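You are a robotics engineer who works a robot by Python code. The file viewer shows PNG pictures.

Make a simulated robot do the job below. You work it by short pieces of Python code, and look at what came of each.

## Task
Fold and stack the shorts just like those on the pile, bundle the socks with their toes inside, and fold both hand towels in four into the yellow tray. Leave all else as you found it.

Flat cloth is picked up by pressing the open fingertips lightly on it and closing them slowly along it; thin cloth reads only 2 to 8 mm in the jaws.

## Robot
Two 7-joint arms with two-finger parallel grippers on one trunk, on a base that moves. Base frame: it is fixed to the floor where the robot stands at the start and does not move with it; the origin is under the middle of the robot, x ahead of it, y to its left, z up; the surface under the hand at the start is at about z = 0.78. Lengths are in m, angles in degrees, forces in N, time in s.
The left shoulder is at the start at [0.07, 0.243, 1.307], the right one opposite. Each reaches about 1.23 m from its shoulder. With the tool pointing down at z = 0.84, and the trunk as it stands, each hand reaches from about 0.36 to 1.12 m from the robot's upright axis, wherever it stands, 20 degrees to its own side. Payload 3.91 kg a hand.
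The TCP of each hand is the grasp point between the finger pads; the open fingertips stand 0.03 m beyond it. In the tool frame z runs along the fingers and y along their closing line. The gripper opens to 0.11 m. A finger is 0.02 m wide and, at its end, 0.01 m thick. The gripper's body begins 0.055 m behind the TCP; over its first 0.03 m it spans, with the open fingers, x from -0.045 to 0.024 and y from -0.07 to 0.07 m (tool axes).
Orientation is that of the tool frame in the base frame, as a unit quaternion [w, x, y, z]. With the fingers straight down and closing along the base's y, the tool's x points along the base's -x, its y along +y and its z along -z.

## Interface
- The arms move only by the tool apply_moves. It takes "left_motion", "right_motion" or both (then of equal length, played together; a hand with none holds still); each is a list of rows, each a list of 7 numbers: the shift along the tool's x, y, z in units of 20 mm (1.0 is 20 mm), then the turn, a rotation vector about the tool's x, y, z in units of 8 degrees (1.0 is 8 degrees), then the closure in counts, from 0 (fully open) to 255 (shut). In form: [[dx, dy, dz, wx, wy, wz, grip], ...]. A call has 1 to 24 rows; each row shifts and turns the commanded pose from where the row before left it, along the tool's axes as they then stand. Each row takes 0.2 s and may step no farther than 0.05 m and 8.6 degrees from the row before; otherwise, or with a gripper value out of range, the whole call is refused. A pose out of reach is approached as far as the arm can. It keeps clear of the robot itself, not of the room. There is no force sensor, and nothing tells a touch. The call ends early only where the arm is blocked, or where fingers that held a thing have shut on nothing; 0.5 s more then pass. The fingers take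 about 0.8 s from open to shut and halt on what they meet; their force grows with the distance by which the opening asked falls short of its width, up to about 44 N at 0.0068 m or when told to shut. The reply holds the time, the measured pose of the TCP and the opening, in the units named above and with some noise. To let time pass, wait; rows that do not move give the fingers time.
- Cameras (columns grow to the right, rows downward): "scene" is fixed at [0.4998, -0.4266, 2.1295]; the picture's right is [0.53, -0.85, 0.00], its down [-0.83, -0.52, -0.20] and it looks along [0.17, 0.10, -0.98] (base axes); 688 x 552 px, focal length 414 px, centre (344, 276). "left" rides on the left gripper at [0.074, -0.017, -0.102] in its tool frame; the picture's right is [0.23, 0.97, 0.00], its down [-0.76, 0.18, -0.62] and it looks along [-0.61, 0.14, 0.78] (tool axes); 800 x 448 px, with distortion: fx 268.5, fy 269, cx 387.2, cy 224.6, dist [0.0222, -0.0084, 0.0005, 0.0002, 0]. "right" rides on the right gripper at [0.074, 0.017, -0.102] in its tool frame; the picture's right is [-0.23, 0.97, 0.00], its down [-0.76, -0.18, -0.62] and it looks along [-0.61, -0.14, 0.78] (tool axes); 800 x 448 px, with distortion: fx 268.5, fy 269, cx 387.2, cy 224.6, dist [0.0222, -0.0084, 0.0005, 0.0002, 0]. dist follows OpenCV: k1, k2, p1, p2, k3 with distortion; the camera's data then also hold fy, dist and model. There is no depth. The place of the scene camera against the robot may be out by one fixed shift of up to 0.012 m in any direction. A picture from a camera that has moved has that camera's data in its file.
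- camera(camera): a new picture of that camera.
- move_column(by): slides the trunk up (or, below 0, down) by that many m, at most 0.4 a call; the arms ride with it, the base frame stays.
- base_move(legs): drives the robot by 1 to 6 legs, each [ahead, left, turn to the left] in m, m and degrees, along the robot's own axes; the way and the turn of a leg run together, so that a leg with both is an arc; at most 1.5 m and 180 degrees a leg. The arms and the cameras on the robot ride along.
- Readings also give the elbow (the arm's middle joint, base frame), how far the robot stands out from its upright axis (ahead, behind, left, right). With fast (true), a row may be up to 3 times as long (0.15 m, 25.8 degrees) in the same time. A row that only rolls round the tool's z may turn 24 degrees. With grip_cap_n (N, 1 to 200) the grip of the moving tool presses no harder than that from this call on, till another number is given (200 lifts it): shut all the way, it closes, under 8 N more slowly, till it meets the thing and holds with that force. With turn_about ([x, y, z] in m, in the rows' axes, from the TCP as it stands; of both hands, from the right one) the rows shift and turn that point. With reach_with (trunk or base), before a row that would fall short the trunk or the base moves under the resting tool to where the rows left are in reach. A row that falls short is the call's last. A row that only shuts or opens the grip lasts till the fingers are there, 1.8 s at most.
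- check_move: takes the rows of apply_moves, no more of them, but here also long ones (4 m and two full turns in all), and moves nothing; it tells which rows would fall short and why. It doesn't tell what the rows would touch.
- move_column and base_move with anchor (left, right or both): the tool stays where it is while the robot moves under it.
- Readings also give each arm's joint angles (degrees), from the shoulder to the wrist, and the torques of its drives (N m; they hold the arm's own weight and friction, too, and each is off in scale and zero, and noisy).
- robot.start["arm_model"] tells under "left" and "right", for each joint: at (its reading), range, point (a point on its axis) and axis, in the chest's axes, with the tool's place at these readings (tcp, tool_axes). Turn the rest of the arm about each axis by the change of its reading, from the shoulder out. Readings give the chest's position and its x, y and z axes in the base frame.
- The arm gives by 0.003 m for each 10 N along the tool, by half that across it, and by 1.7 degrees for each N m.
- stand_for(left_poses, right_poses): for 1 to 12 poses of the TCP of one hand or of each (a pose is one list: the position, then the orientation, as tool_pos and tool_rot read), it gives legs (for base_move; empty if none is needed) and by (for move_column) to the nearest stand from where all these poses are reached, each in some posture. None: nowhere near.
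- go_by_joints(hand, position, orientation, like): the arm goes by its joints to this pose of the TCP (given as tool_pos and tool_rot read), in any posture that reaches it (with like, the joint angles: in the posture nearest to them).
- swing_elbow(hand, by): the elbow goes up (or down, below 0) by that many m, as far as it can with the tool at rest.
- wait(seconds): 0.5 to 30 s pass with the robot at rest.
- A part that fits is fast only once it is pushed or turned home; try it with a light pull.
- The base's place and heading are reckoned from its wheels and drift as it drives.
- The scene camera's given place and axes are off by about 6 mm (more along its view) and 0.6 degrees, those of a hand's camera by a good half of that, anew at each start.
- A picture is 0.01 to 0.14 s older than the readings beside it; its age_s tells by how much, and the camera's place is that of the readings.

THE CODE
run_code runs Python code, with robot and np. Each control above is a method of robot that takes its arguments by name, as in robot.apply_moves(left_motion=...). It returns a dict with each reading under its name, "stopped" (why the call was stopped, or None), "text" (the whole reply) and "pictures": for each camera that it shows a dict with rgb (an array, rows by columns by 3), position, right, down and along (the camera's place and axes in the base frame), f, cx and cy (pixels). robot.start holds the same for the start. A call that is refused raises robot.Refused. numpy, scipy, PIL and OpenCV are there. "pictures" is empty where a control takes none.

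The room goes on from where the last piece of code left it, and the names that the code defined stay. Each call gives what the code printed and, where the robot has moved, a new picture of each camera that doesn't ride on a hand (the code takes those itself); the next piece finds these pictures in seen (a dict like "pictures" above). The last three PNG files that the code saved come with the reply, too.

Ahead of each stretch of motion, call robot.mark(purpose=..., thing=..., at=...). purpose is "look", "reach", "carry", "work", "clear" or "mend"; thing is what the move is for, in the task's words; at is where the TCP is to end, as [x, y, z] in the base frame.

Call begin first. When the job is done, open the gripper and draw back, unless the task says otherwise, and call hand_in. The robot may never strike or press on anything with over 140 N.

Request:
begin()

```text
The code runs in /workdir/runs/start0.
clock: 0.0
left_tool_pos: [0.6404, -0.0453, 1.4327]
left_tool_rot: [-0.001, 0.0, 1.0, 0.0]
left_gripper_width: 0.11
left_joint angles: [120.9, 25.4, -91.4, 103.3, -60.3, 94.8, -101.1]
left_joint torques: [34.45, 0.04, 14.8, -6.12, -0.2, -0.27, -0.17]
left_elbow: [0.503, 0.441, 1.565]
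right_tool_pos: [0.4822, -0.6782, 1.3627]
right_tool_rot: [-0.001, 0.0, 1.0, 0.0]
right_gripper_width: 0.11
right_joint angles: [45.6, 105.7, -25.7, 112.5, -71.6, 104.3, -164.4]
right_joint torques: [14.69, 27.82, 16.23, -3.41, -0.45, -0.32, -0.2]
right_elbow: [0.0, -0.768, 1.422]
trunk travel left (down, up): [-0.752, 0.188]
robot x, y, heading: [-0.0001, -0.0032, -0.0]
stands out: [0.69, 0.27, 0.51, 0.86]
chest position: [0.0087, -0.0053, 1.3061]
chest axes: [[1.0, 0.0, -0.0067], [0.0, 1.0, 0.0041], [0.0067, -0.0041, 1.0]]
at 0 s; pictures: scene
```

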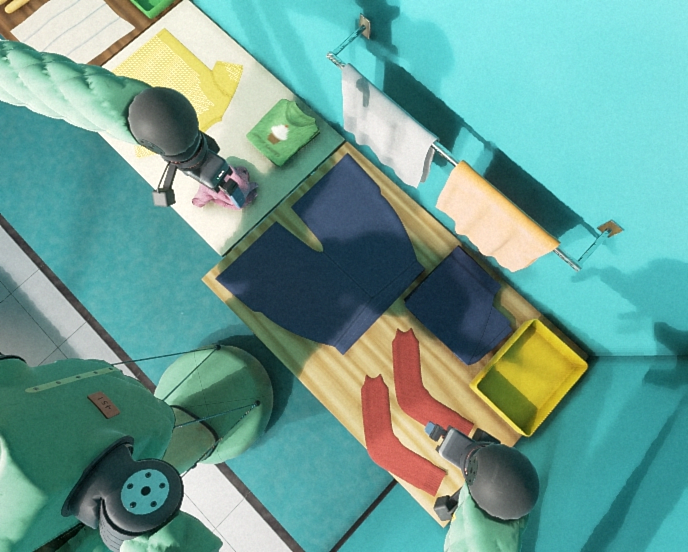

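```python
import json, os
from PIL import Image
s=robot.start
for k,v in s.items():
    if k not in('pictures','text'): print(k, v)
for k,v in s['pictures'].items():
    print(k,{a:b for a,b in v.items() if a!='rgb'})
P={}
for c in ['scene','left','right']:
    r=robot.camera(camera=c)
    P[c]=r['pictures'][c]
    print(c,{a:b for a,b in P[c].items() if a!='rgb'})
Image.fromarray(P['scene']['rgb']).resize((1376,1104),Image.LANCZOS).save('scene.png')
Image.fromarray(P['left']['rgb']).resize((1600,896),Image.LANCZOS).save('left.png')
Image.fromarray(P['right']['rgb']).resize((1600,896),Image.LANCZOS).save('right.png')
print(os.getcwd(), [m for m in dir(robot) if not m.startswith('_')])
```

```text
stopped None
clock 0.0
left_tool_pos [0.6404, -0.0453, 1.4327]
left_tool_rot [-0.001, 0.0, 1.0, 0.0]
left_gripper_width 0.11
left_joint angles [120.9, 25.4, -91.4, 103.3, -60.3, 94.8, -101.1]
left_joint torques [34.45, 0.04, 14.8, -6.12, -0.2, -0.27, -0.17]
left_elbow [0.503, 0.441, 1.565]
right_tool_pos [0.4822, -0.6782, 1.3627]
right_tool_rot [-0.001, 0.0, 1.0, 0.0]
right_gripper_width 0.11
right_joint angles [45.6, 105.7, -25.7, 112.5, -71.6, 104.3, -164.4]
right_joint torques [14.69, 27.82, 16.23, -3.41, -0.45, -0.32, -0.2]
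right_elbow [0.0, -0.768, 1.422]
trunk travel left (down, up) [-0.752, 0.188]
robot x, y, heading [-0.0001, -0.0032, -0.0]
stands out [0.69, 0.27, 0.51, 0.86]
chest position [0.0087, -0.0053, 1.3061]
chest axes [[1.0, 0.0, -0.0067], [0.0, 1.0, 0.0041], [0.0067, -0.0041, 1.0]]
arm_model {'left': {'at': [120.95, 25.45, -91.35, 103.35, -60.27, 94.81, -101.11], 'range': [[-66.0, 170.0], [-23.0, 147.0], [-147.0, 147.0], [2.0, 144.0], [-164.0, 164.0], [-115.0, 115.0], [-172.0, 172.0]], 'point': [[0.0613, 0.1612, 0.0005], [0.0613, 0.2478, 0.0001], [0.1864, 0.3178, 0.076], [0.4925, 0.4477, 0.2608], [0.5541, 0.2995, 0.2943], [0.6189, -0.0322, 0.326], [0.6196, -0.0326, 0.271]], 'axis': [[0.0, -1.0, 0.0041], [-0.5199, 0.0035, 0.8542], [-0.7713, -0.4316, -0.4677], [0.5111, 0.0178, -0.8593], [-0.1909, 0.9772, -0.0933], [0.9812, 0.1927, 0.0105], [-0.0121, 0.0073, 0.9999]], 'slides': [False, False, False, False, False, False, False], 'tcp': [0.6212, -0.0336, 0.136], 'tool_axes': [[-0.9999, 0.0, -0.0121], [0.0001, 1.0, -0.0073], [0.0121, -0.0073, -0.9999]]}, 'right': {'at': [45.56, 105.67, -25.7, 112.54, -71.64, 104.32, -164.39], 'range': [[-66.0, 170.0], [-23.0, 147.0], [-147.0, 147.0], [2.0, 144.0], [-164.0, 164.0], [-115.0, 115.0], [-172.0, 172.0]], 'point': [[0.0613, -0.1505, 0.0018], [0.0613, -0.2372, 0.0021], [0.0298, -0.3933, 0.0332], [-0.0093, -0.7617, 0.1191], [0.1458, -0.7545, 0.1718], [0.4616, -0.6656, 0.259], [0.4623, -0.666, 0.204]], 'axis': [[0.0, -1.0, 0.0041], [-0.6954, -0.0029, -0.7186], [-0.1941, -0.9621, 0.1917], [-0.322, 0.2471, 0.9139], [0.9303, 0.2619, 0.2569], [-0.2683, 0.9633, -0.0103], [0.0123, -0.0073, -0.9999]], 'slides': [False, False, False, False, False, False, False], 'tcp': [0.4639, -0.667, 0.069], 'tool_axes': [[-0.9999, 0.0007, -0.0123], [0.0007, 1.0, -0.0073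], [0.0123, -0.0073, -0.9999]]}}
scene {'position': array([ 0.4998, -0.4266,  2.1295]), 'right': array([ 0.5321, -0.8467,  0.    ]), 'down': array([-0.8301, -0.5217, -0.197 ]), 'along': array([ 0.1668,  0.1048, -0.9804]), 'f': 413.9, 'cx': 344.0, 'cy': 276.0, 'age_s': 0.089}
right {'position': array([ 0.4086, -0.6617,  1.4657]), 'right': array([2.287e-01, 9.735e-01, 8.000e-04]), 'down': array([ 0.7623, -0.1795,  0.6217]), 'along': array([ 0.6055, -0.1415, -0.7832]), 'f': 268.5, 'cx': 387.2, 'cy': 224.6, 'fy': 269.0, 'dist': array([ 0.0222, -0.0084,  0.0005,  0.0002,  0.    ]), 'model': 'radial', 'age_s': 0.105}
left {'position': array([ 0.5669, -0.0631,  1.5344]), 'right': array([-0.226 ,  0.9741,  0.0013]), 'down': array([0.7629, 0.1762, 0.622 ]), 'along': array([ 0.6058,  0.1417, -0.783 ]), 'f': 268.5, 'cx': 387.2, 'cy': 224.6, 'fy': 269.0, 'dist': array([ 0.0222, -0.0084,  0.0005,  0.0002,  0.    ]), 'model': 'radial', 'age_s': 0.092}
scene {'position': array([ 0.4998, -0.4266,  2.1295]), 'right': array([ 0.5321, -0.8467,  0.    ]), 'down': array([-0.8301, -0.5217, -0.197 ]), 'along': array([ 0.1668,  0.1048, -0.9804]), 'f': 413.9, 'cx': 344.0, 'cy': 276.0, 'age_s': 0.089}
left {'position': array([ 0.5669, -0.0631,  1.5344]), 'right': array([-0.226 ,  0.9741,  0.0013]), 'down': array([0.7629, 0.1762, 0.622 ]), 'along': array([ 0.6058,  0.1417, -0.783 ]), 'f': 268.5, 'cx': 387.2, 'cy': 224.6, 'fy': 269.0, 'dist': array([ 0.0222, -0.0084,  0.0005,  0.0002,  0.    ]), 'model': 'radial', 'age_s': 0.092}
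right {'position': array([ 0.4086, -0.6617,  1.4657]), 'right': array([2.287e-01, 9.735e-01, 8.000e-04]), 'down': array([ 0.7623, -0.1795,  0.6217]), 'along': array([ 0.6055, -0.1415, -0.7832]), 'f': 268.5, 'cx': 387.2, 'cy': 224.6, 'fy': 269.0, 'dist': array([ 0.0222, -0.0084,  0.0005,  0.0002,  0.    ]), 'model': 'radial', 'age_s': 0.105}
/workdir/runs/start0 ['Refused', 'start']
at 0 s; pictures: scene.png, left.png, right.png
```

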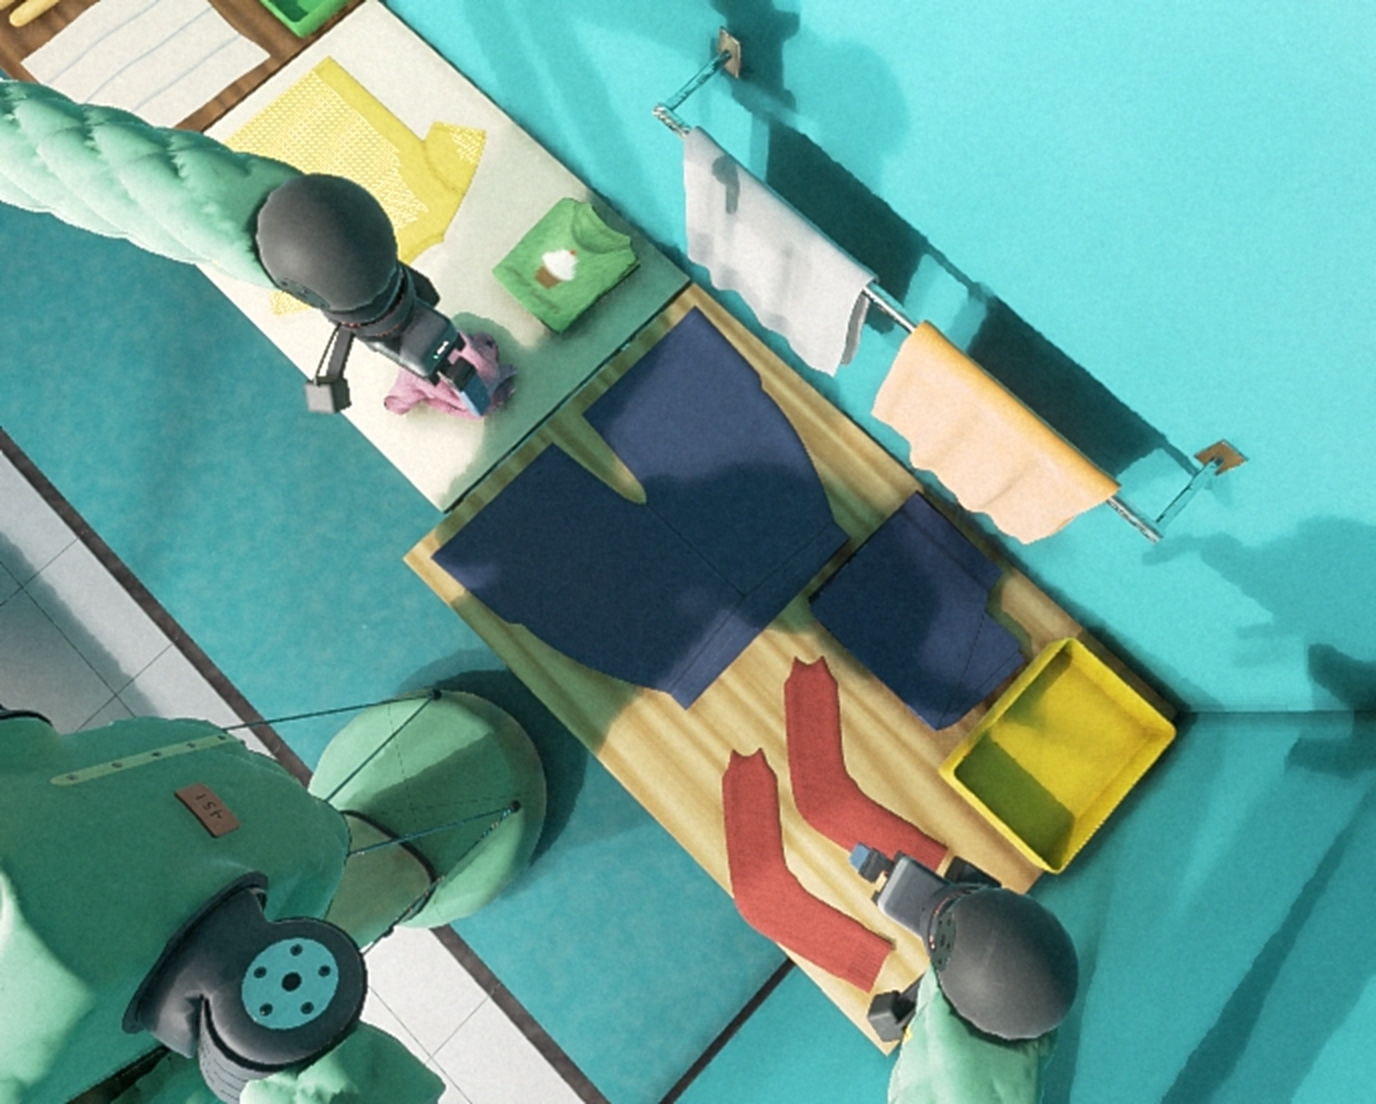

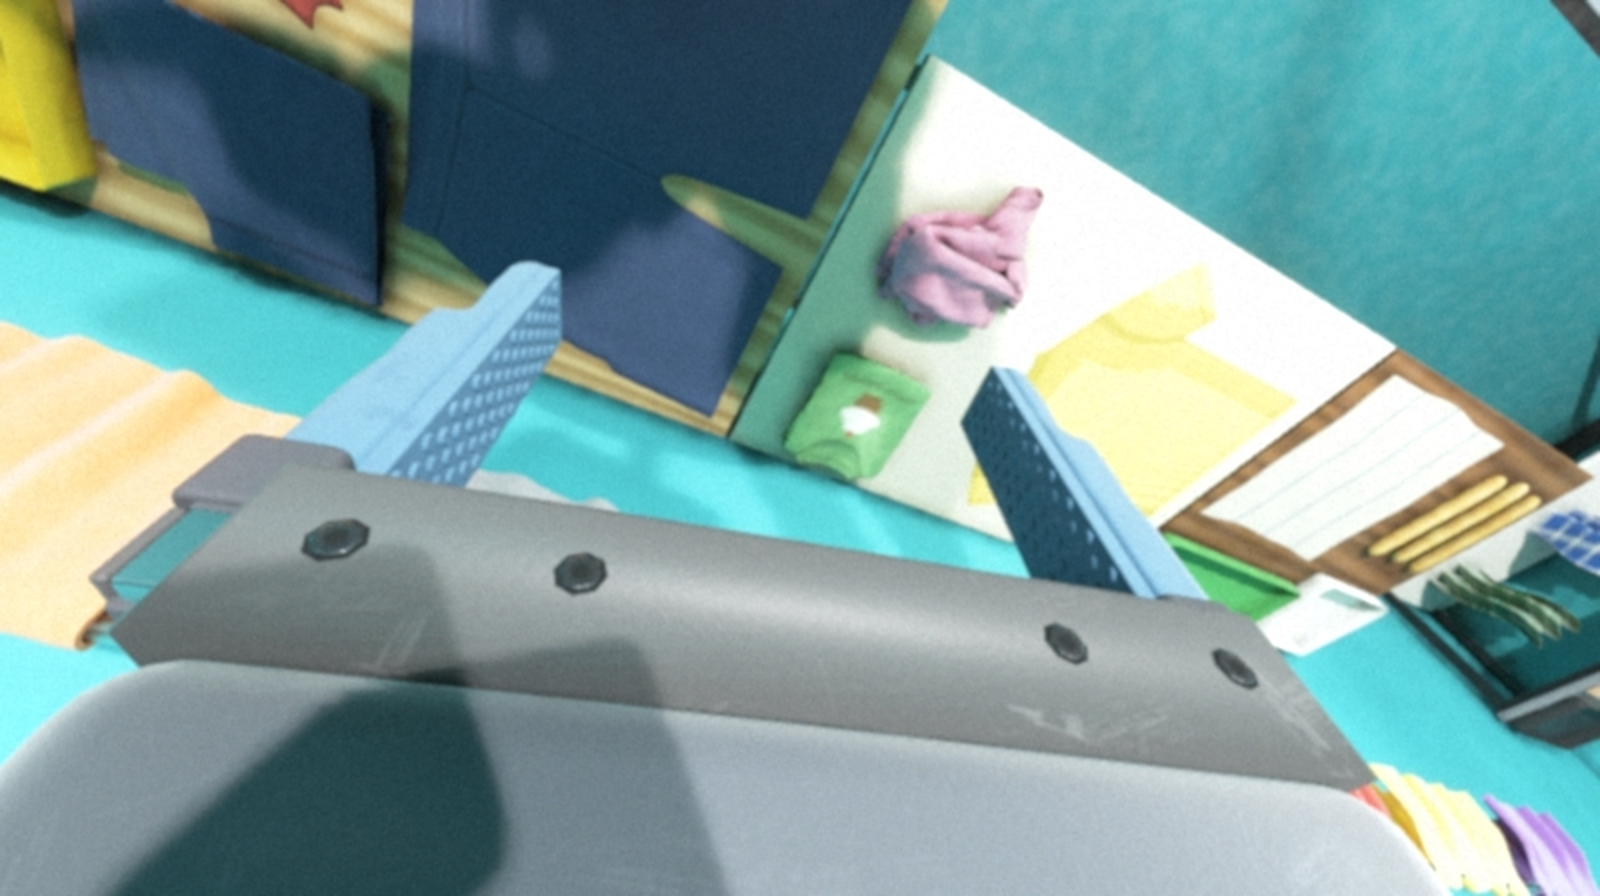

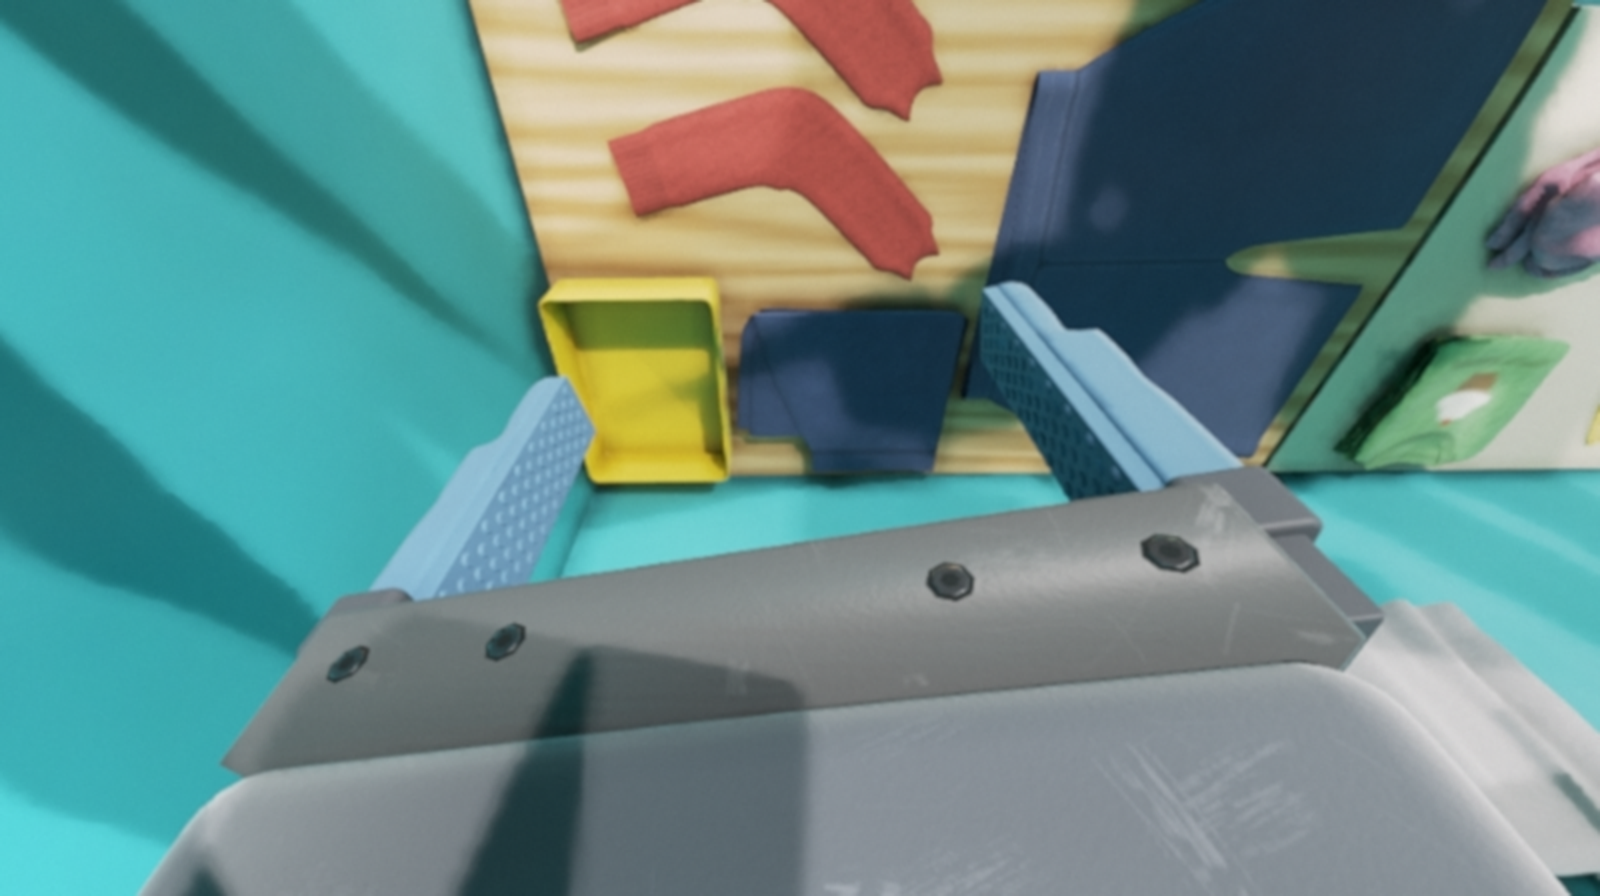

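```python
import cv2
from scipy.spatial.transform import Rotation as Rot, Slerp
from PIL import ImageDraw
def proj(p,X):
    X=np.asarray(X,float); d=X-np.asarray(p['position'])
    x=d@np.asarray(p['right']); y=d@np.asarray(p['down']); z=d@np.asarray(p['along'])
    z=np.where(z<1e-3,np.nan,z)
    x=x/z;y=y/z
    if 'dist' in p:
        k1,k2,p1,p2,k3=p['dist']; r2=x*x+y*y
        f=1+k1*r2+k2*r2**2+k3*r2**3
        f=np.where(r2>4.5,np.nan,f)
        x,y=x*f+2*p1*x*y+p2*(r2+2*x*x), y*f+p1*(r2+2*y*y)+2*p2*x*y
    return np.stack([x*p['f']+p['cx'],y*p.get('fy',p['f'])+p['cy']],-1)
def ray(p,u,v):
    x=(u-p['cx'])/p['f']; y=(v-p['cy'])/p.get('fy',p['f'])
    if 'dist' in p:
        K=np.array([[p['f'],0,p['cx']],[0,p['fy'],p['cy']],[0,0,1]])
        x,y=cv2.undistortPointsIter(np.array([[[u,v]]],float),K,np.array(p['dist'],float),None,None,(3,50,1e-9))[0,0]
    d=x*np.asarray(p['right'])+y*np.asarray(p['down'])+np.asarray(p['along'])
    return np.asarray(p['position'],float),d/np.linalg.norm(d)
def onz(p,u,v,z=0.78):
    o,d=ray(p,u,v); return o+d*(z-o[2])/d[2]
def tri(obs):
    A=np.zeros((3,3));b=np.zeros(3);R=[]
    for p,u,v in obs:
        o,d=ray(p,u,v);M=np.eye(3)-np.outer(d,d);A+=M;b+=M@o;R.append((o,M))
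    X=np.linalg.solve(A,b)
    return X,[float(np.linalg.norm(M@(X-o))) for o,M in R]
def top(p,name,xr=(0.3,1.2),yr=(-1.0,0.4),z=0.78,res=1000,grid=0.1,gamma=1.0,pts=None):
    # up = +x, left = +y
    xs=np.arange(xr[1],xr[0],-1/res); ys=np.arange(yr[1],yr[0],-1/res)
    X,Y=np.meshgrid(xs,ys,indexing='ij')
    uv=proj(p,np.stack([X,Y,np.full_like(X,z)],-1)); uv=np.nan_to_num(uv,nan=-10).astype(np.float32)
    im=cv2.remap(p['rgb'],uv[...,0],uv[...,1],cv2.INTER_CUBIC)
    if gamma!=1: im=(255*(im/255.)**gamma).astype(np.uint8)
    I=Image.fromarray(im);D=ImageDraw.Draw(I,'RGBA')
    if grid:
        for x in np.arange(np.ceil(xr[0]/grid)*grid,xr[1],grid):
            r=(xr[1]-x)*res;D.line([(0,r),(I.width,r)],fill=(255,255,255,70));D.text((2,r-11),'%.2f'%x,fill=(255,0,0,255))
        for y in np.arange(np.ceil(yr[0]/grid)*grid,yr[1],grid):
            c=(yr[1]-y)*res;D.line([(c,0),(c,I.height)],fill=(255,255,255,70));D.text((c+2,2),'%.2f'%y,fill=(255,0,0,255))
    if pts is not None:
        for q in pts:
            r=(xr[1]-q[0])*res;c=(yr[1]-q[1])*res;D.ellipse([c-3,r-3,c+3,r+3],outline=(255,0,255,255))
    if name: I.save(name)
    return im
def avg(c,n=6):
    ps=[robot.camera(camera=c)['pictures'][c] for _ in range(n)]
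    p=dict(ps[-1]);p['rgb']=np.mean([q['rgb'].astype(float) for q in ps],0).round().astype(np.uint8)
    for k in('position','right','down','along'): p[k]=np.mean([q[k] for q in ps],0)
    return p
P0={c:avg(c,8) for c in ['scene','left','right']}
for c in P0: top(P0[c],c+'_top.png',gamma=0.7)
```

```text
at 0 s; pictures: scene_top.png, left_top.png, right_top.png
```

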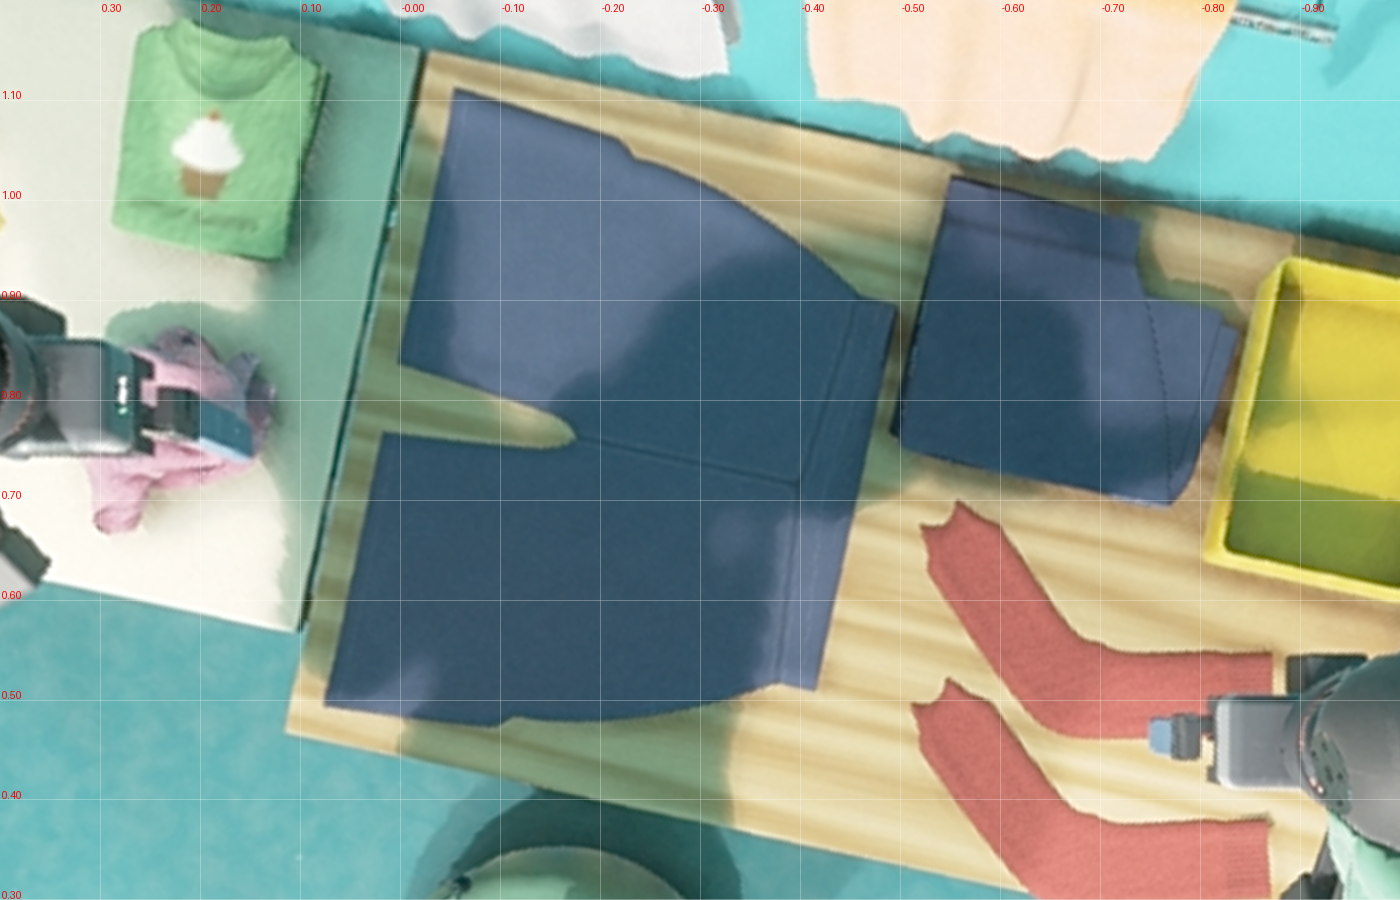

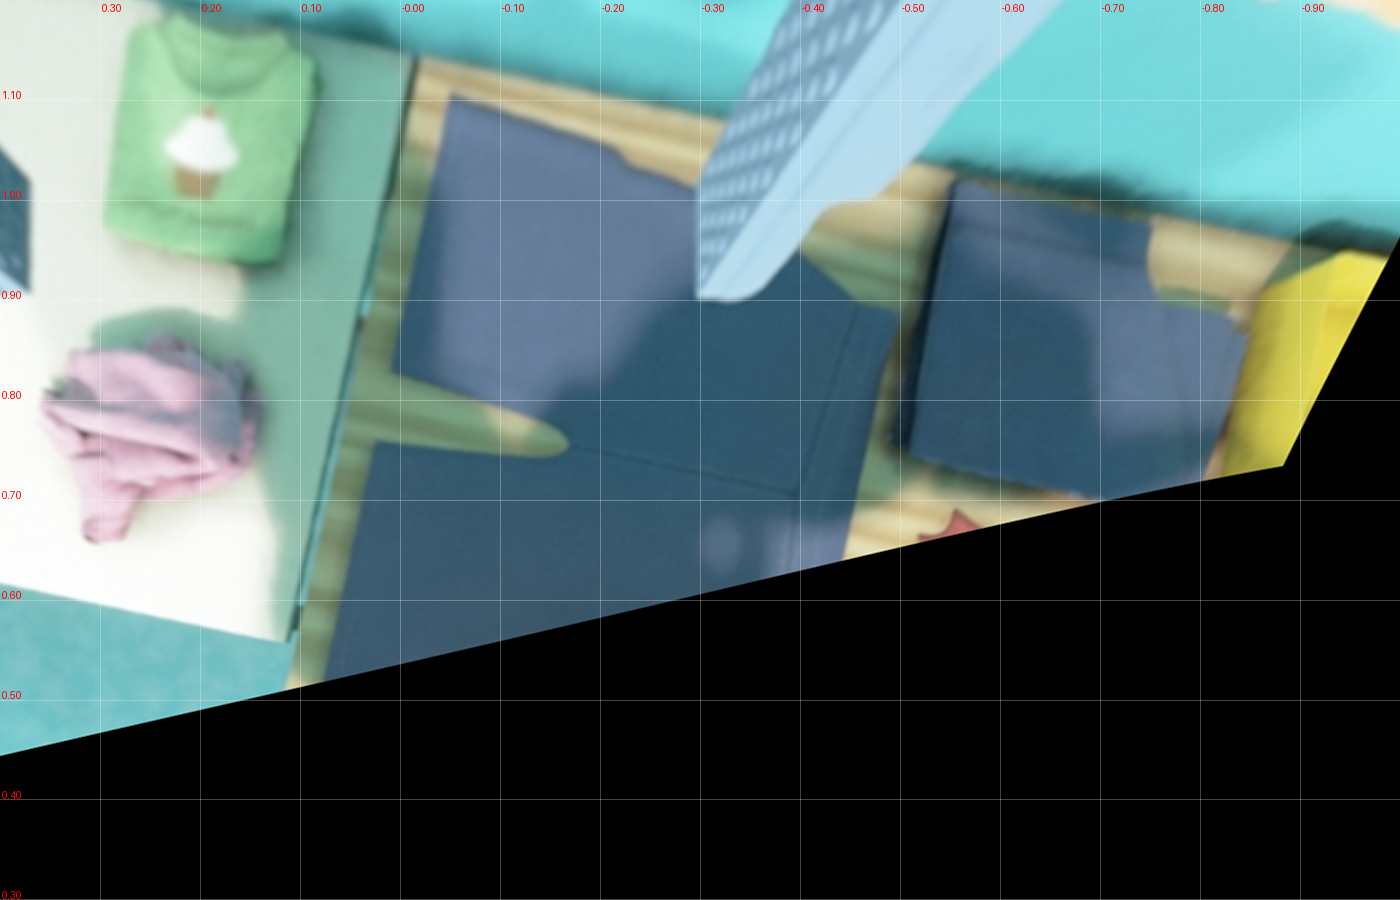

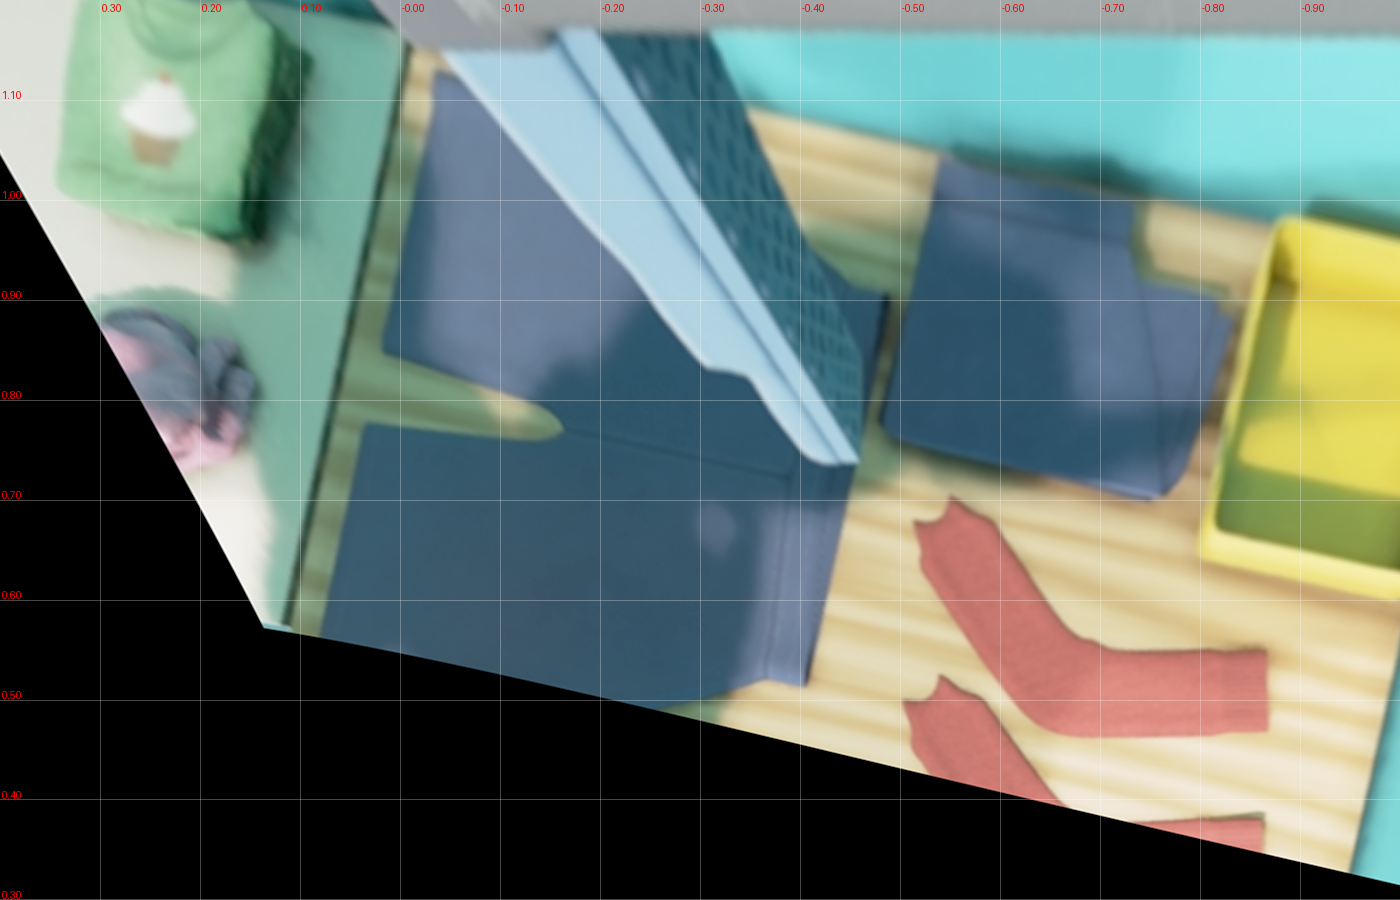

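```python
P0={c:avg(c,24) for c in ['scene','left','right']}
def crop(p,box,name,k=6,lo=None,hi=None,gamma=1):
    im=p['rgb'][box[1]:box[3],box[0]:box[2]].astype(float)
    if lo is not None: im=np.clip((im-lo)/(hi-lo),0,1)*255
    im=255*(im/255)**gamma
    I=Image.fromarray(im.astype(np.uint8)).resize((im.shape[1]*k,im.shape[0]*k),Image.BICUBIC)
    if name: I.save(name)
    return I
crop(P0['scene'],(390,230,540,380),'a.png',7,10,150,0.7)
crop(P0['right'],(355,140,505,250),'b.png',8,10,150,0.7)
crop(P0['left'],(20,0,220,170),'c.png',6,10,150,0.7)
```

```text
at 0 s; pictures: a.png, b.png, c.png
```

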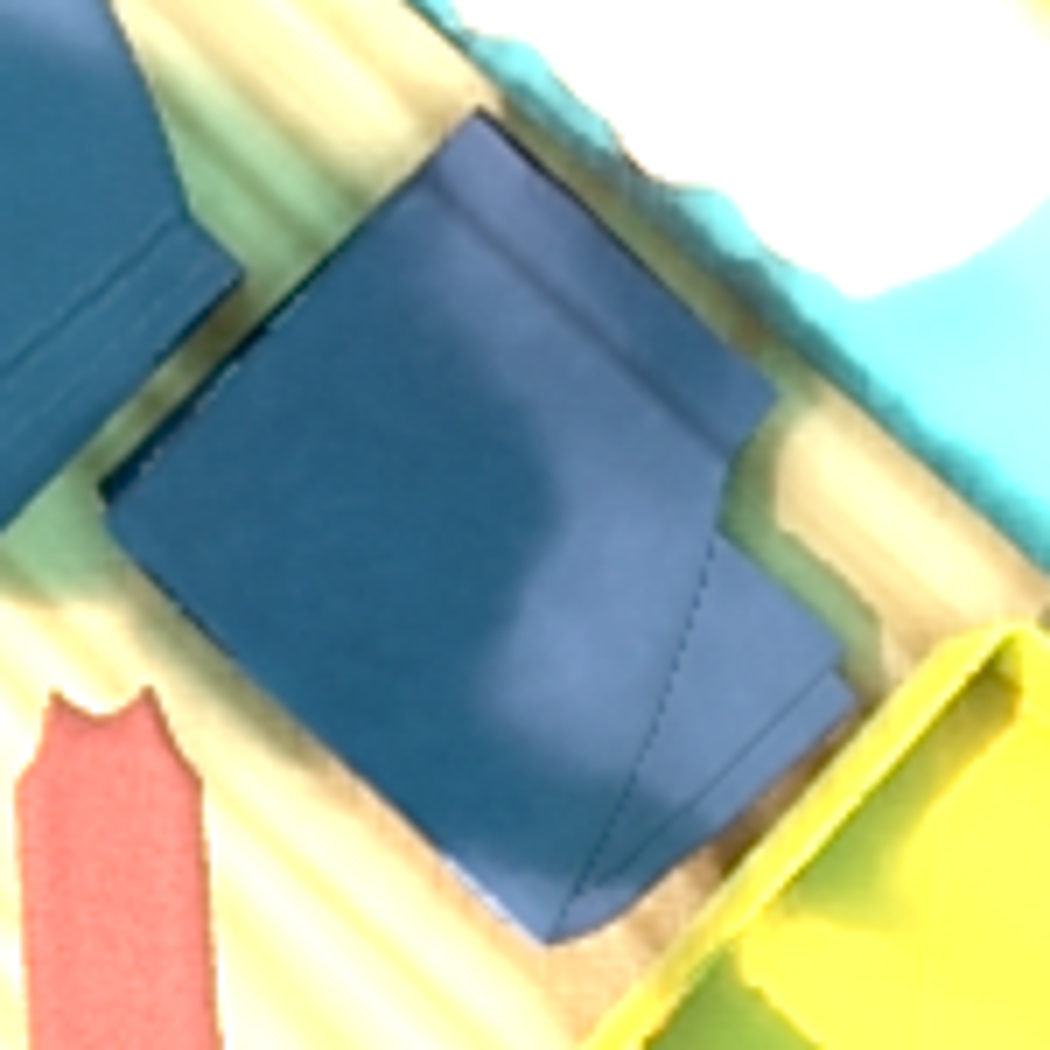

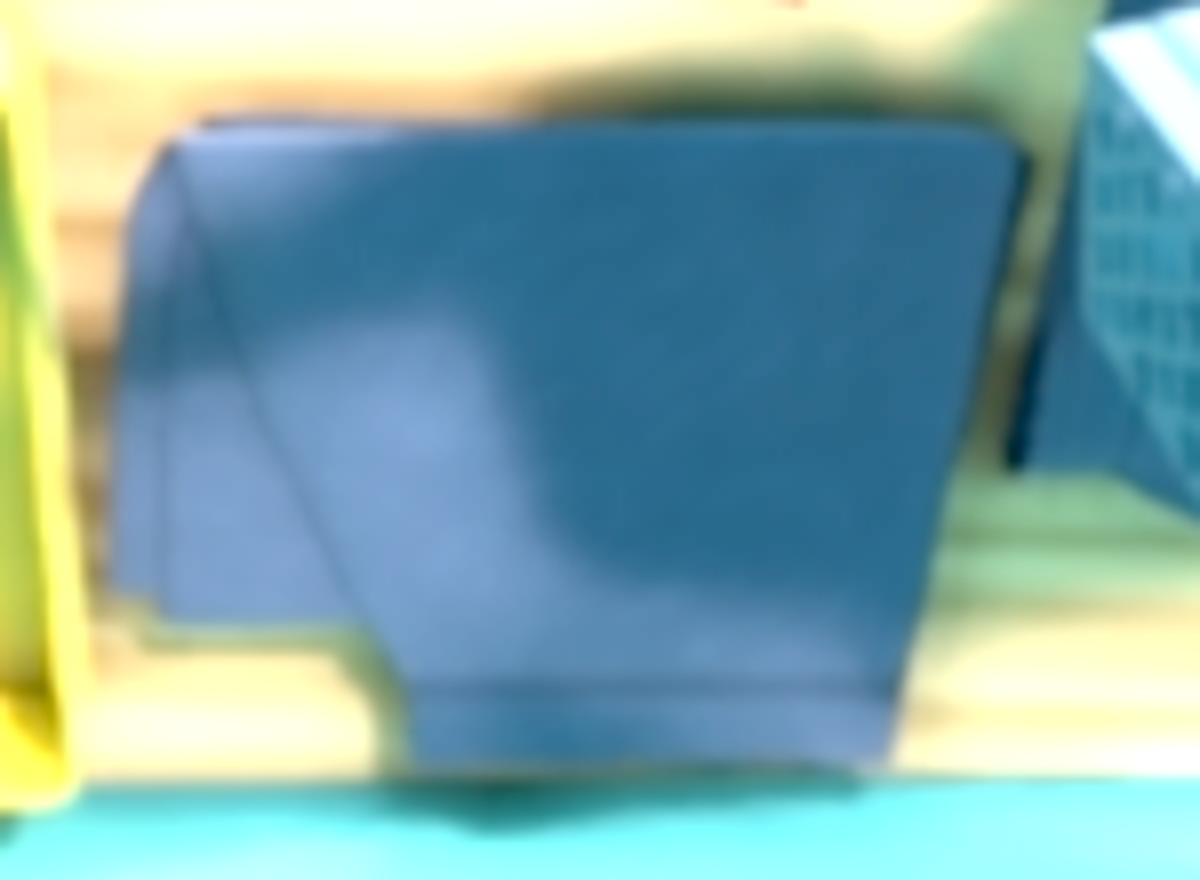

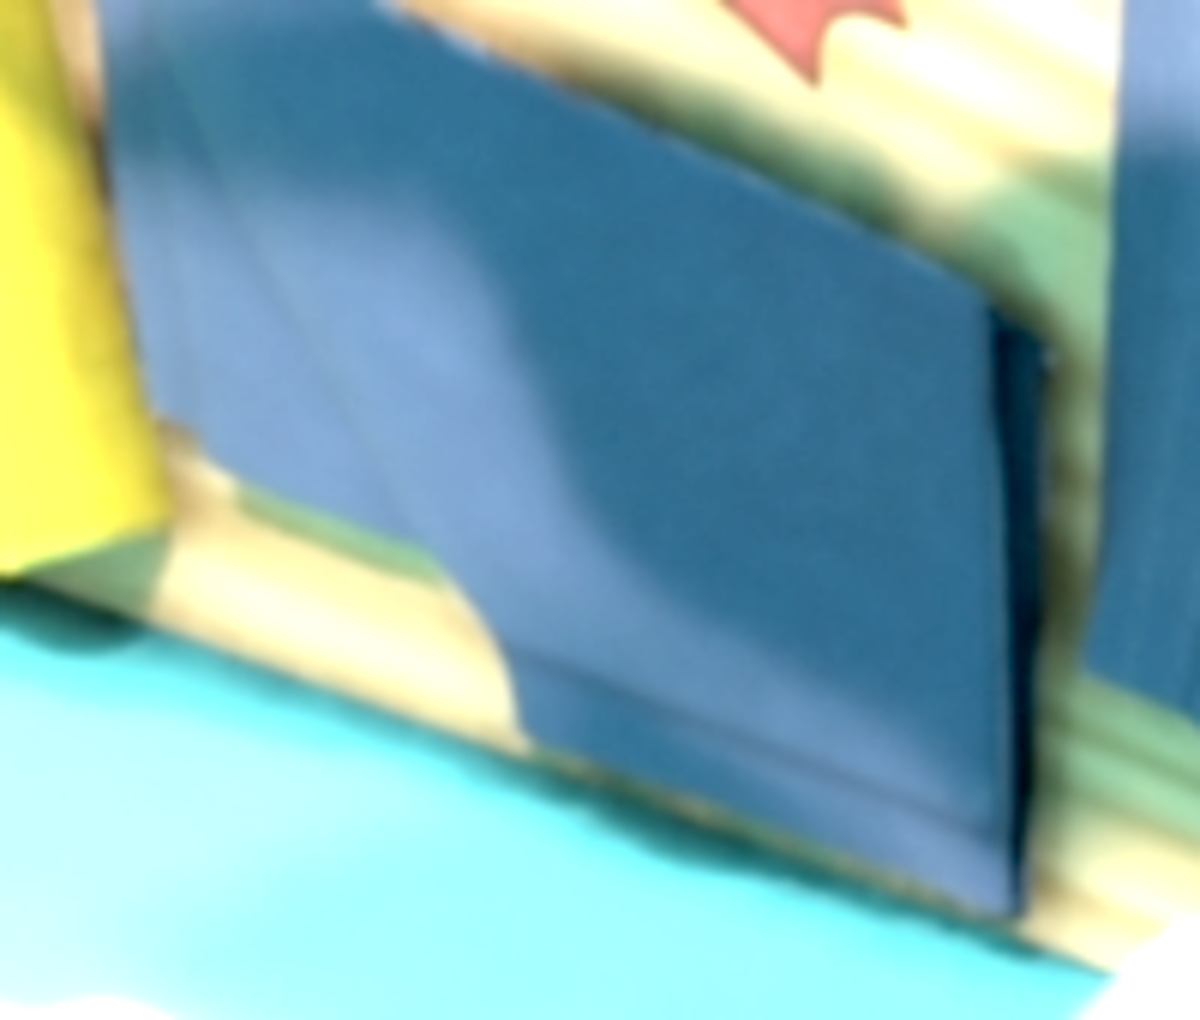

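```python
crop(P0['scene'],(310,0,640,290),'a.png',4)
crop(P0['scene'],(340,300,600,540),'b.png',5)
crop(P0['scene'],(190,130,440,370),'c.png',5,0,200,0.7)
S=P0['scene']
for n,(u,v) in dict(fl=(201.5,278.5),bl=(347,142),fr=(443.5,527),).items(): print(n,onz(S,u,v))
```

```text
fl [0.47036737 0.1139148  0.78      ]
bl [ 1.14671069 -0.03267879  0.78      ]
fr [ 0.24375647 -0.93593423  0.78      ]
at 0 s; pictures: a.png, b.png, c.png
```

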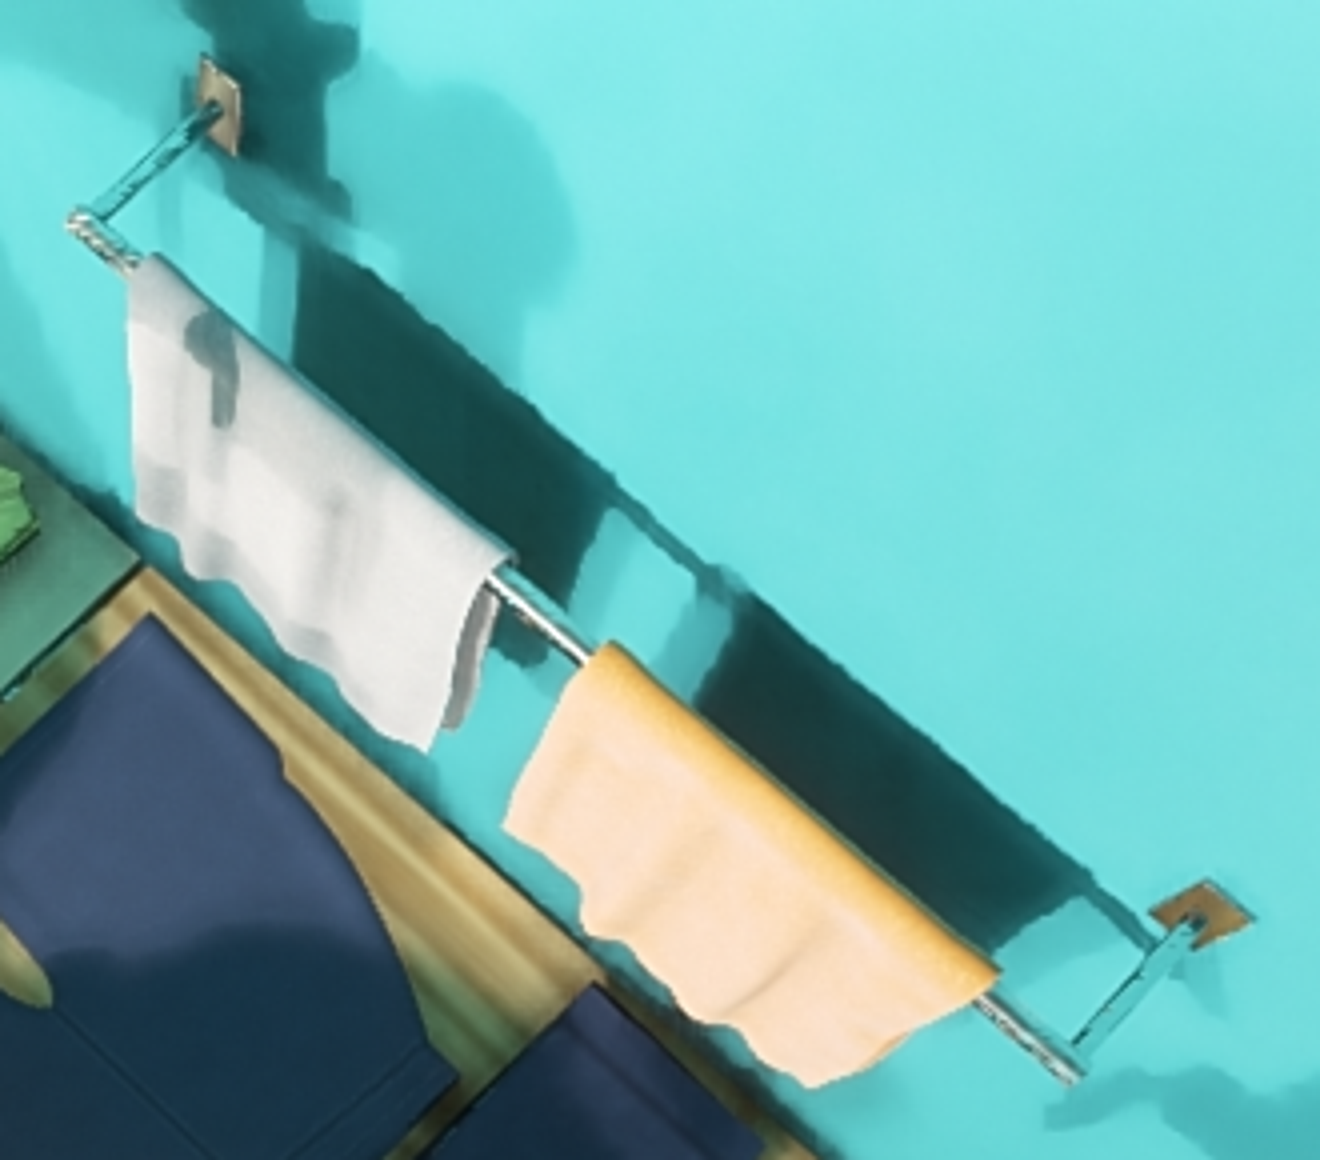

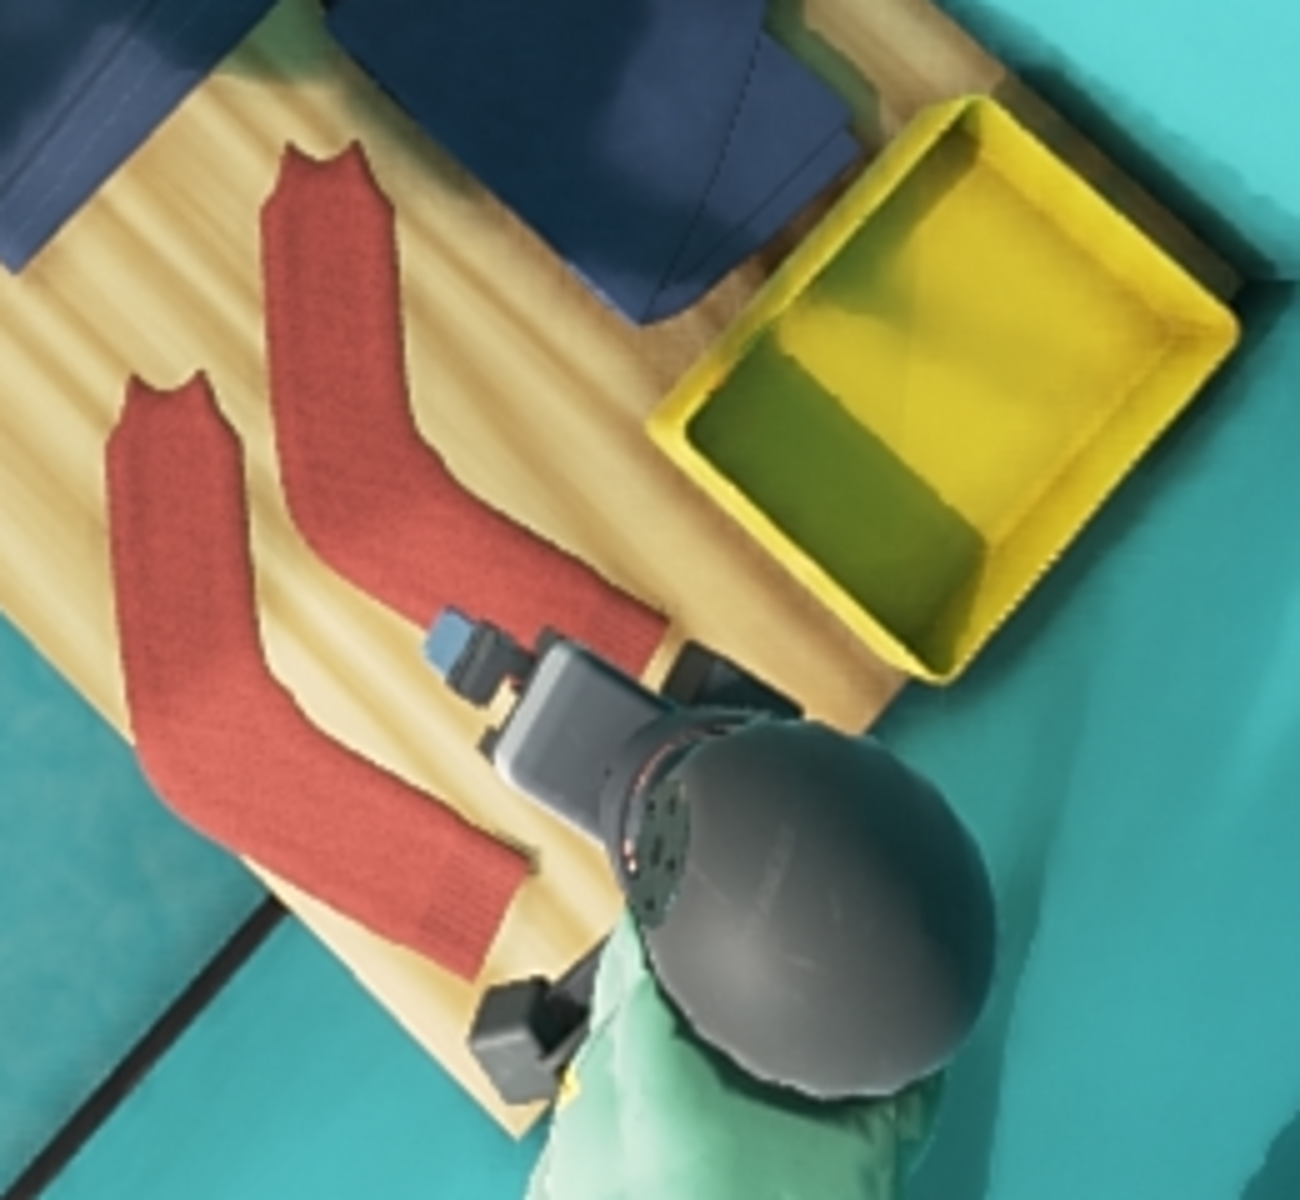

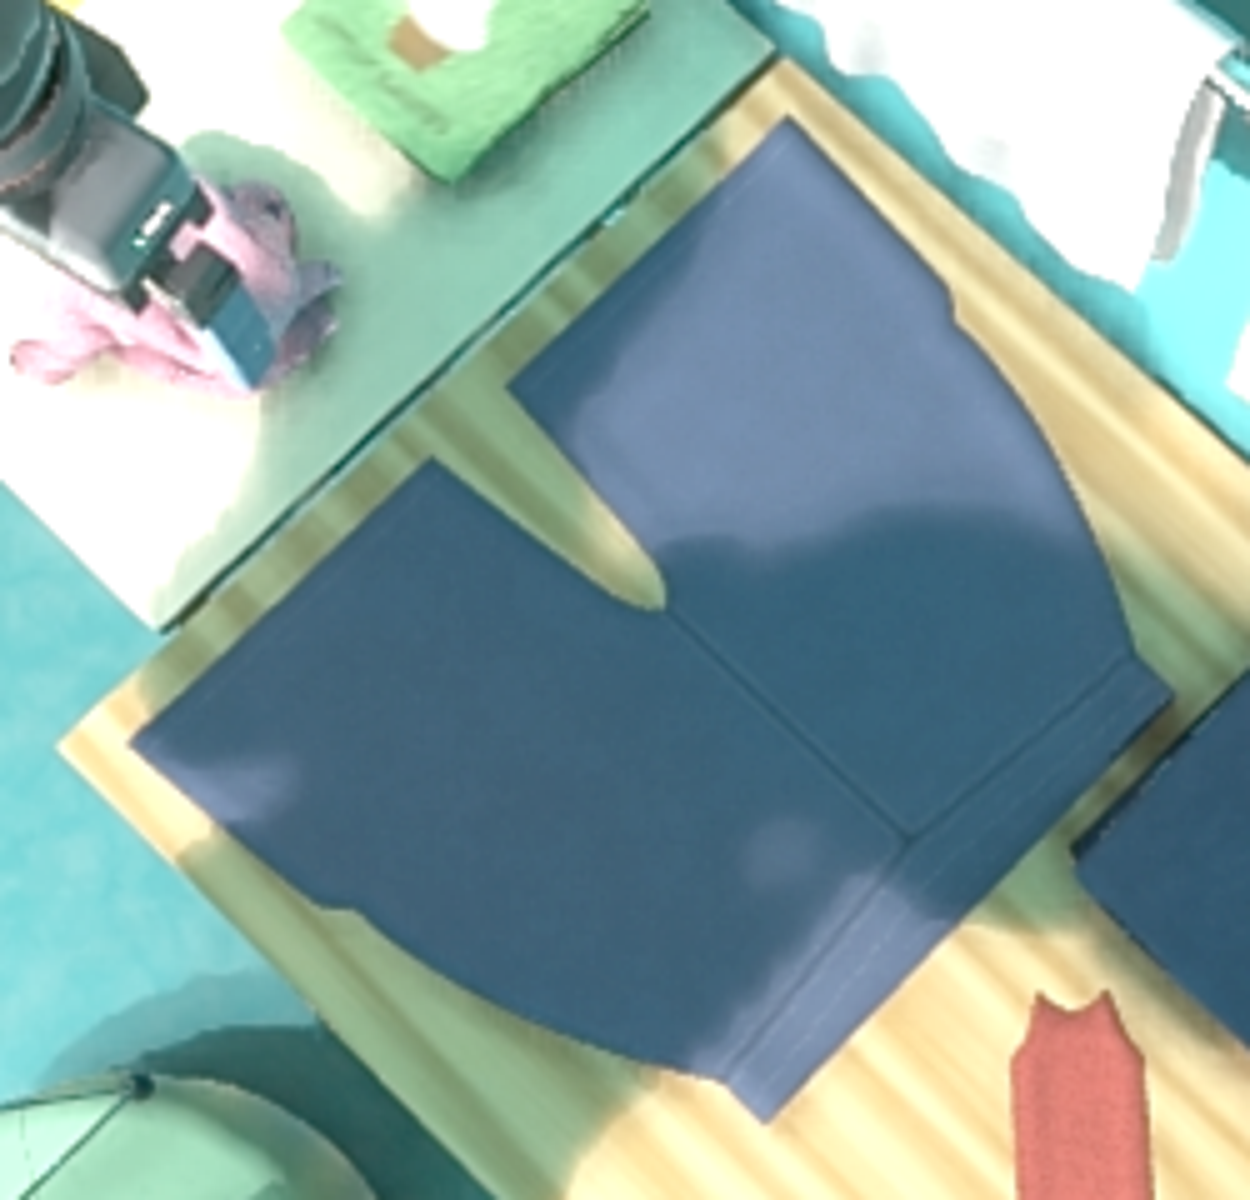

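```python
TH=np.radians(-12.2)
RT=Rot.from_euler('z',TH).as_matrix()   # table->base
OFF=np.zeros(3)
def T2B(p): return np.asarray(p,float)@RT.T+OFF
def B2T(p): return (np.asarray(p,float)-OFF)@RT
def camT(p):
    q=dict(p); q['position']=B2T(p['position'])
    for k in('right','down','along'): q[k]=np.asarray(p[k])@RT
    return q
np.set_printoptions(precision=4,suppress=True,linewidth=150)
S,L,Rr=[camT(P0[c]) for c in('scene','left','right')]
def onp(p,u,v,ax,val):
    o,d=ray(p,u,v); return o+d*(val-o[ax])/d[ax]
a=onp(S,363.5,26.5,0,1.135);b=onp(S,609,229,0,1.135);print('plates',a,b)
zr=(a[2]+b[2])/2
for n,(u,v) in dict(railL=(80,218),railR=(1072,1072),gL=(145,262),gR=(505,565),oL=(602,655),oR=(990,982)).items(): print(n,onz(S,310+u/4-.4,v/4-.4,zr))
for n,(u,v) in dict(gbl=(135,515),gbr=(428,752),obl=(503,828),obr=(810,1088),gback=(455,728)).items(): print(n,onp(S,310+u/4-.4,v/4-.4,0,1.01),onp(S,310+u/4-.4,v/4-.4,0,1.04))
print('skirt',onz(S,340+140/5,300+1050/5,0.04),onz(S,340+280/5,300+900/5,0.04),'corner',onp(S,640,356,0,1.135),onp(S,596,356,0,1.135))
top(S,'a.png',xr=(0.38,1.2),yr=(-0.95,0.3),res=1200,gamma=0.7);
top(Rr,'b.png',xr=(0.38,1.2),yr=(-0.95,0.3),res=1200,gamma=0.7);
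top(L,'c.png',xr=(0.38,1.2),yr=(-0.95,0.3),res=1200,gamma=0.7);
```

```text
plates [1.135  0.171  1.3258] [ 1.135  -0.5132  1.3317]
railL [1.0294 0.1738 1.3287]
railR [ 1.0294 -0.518   1.3287]
gL [1.0348 0.1288 1.3287]
gR [ 1.0375 -0.1341  1.3287]
oL [ 1.0347 -0.2045  1.3287]
oR [ 1.0373 -0.4601  1.3287]
gbl [1.01   0.1127 1.1226] [1.04   0.1422 1.0526]
gbr [ 1.01   -0.1458  1.1501] [ 1.04   -0.1343  1.082 ]
obl [ 1.01   -0.2123  1.1394] [ 1.04   -0.2054  1.0705]
obr [ 1.01   -0.4565  1.1532] [ 1.04   -0.4666  1.0853]
gback [ 1.01   -0.1557  1.2015] [ 1.04   -0.1449  1.1369]
skirt [ 0.1673 -0.8687  0.04  ] [ 0.3521 -0.8736  0.04  ] corner [ 1.135  -0.8687  1.0081] [ 1.135  -0.8667  0.8147]
at 0 s; pictures: a.png, b.png, c.png
```

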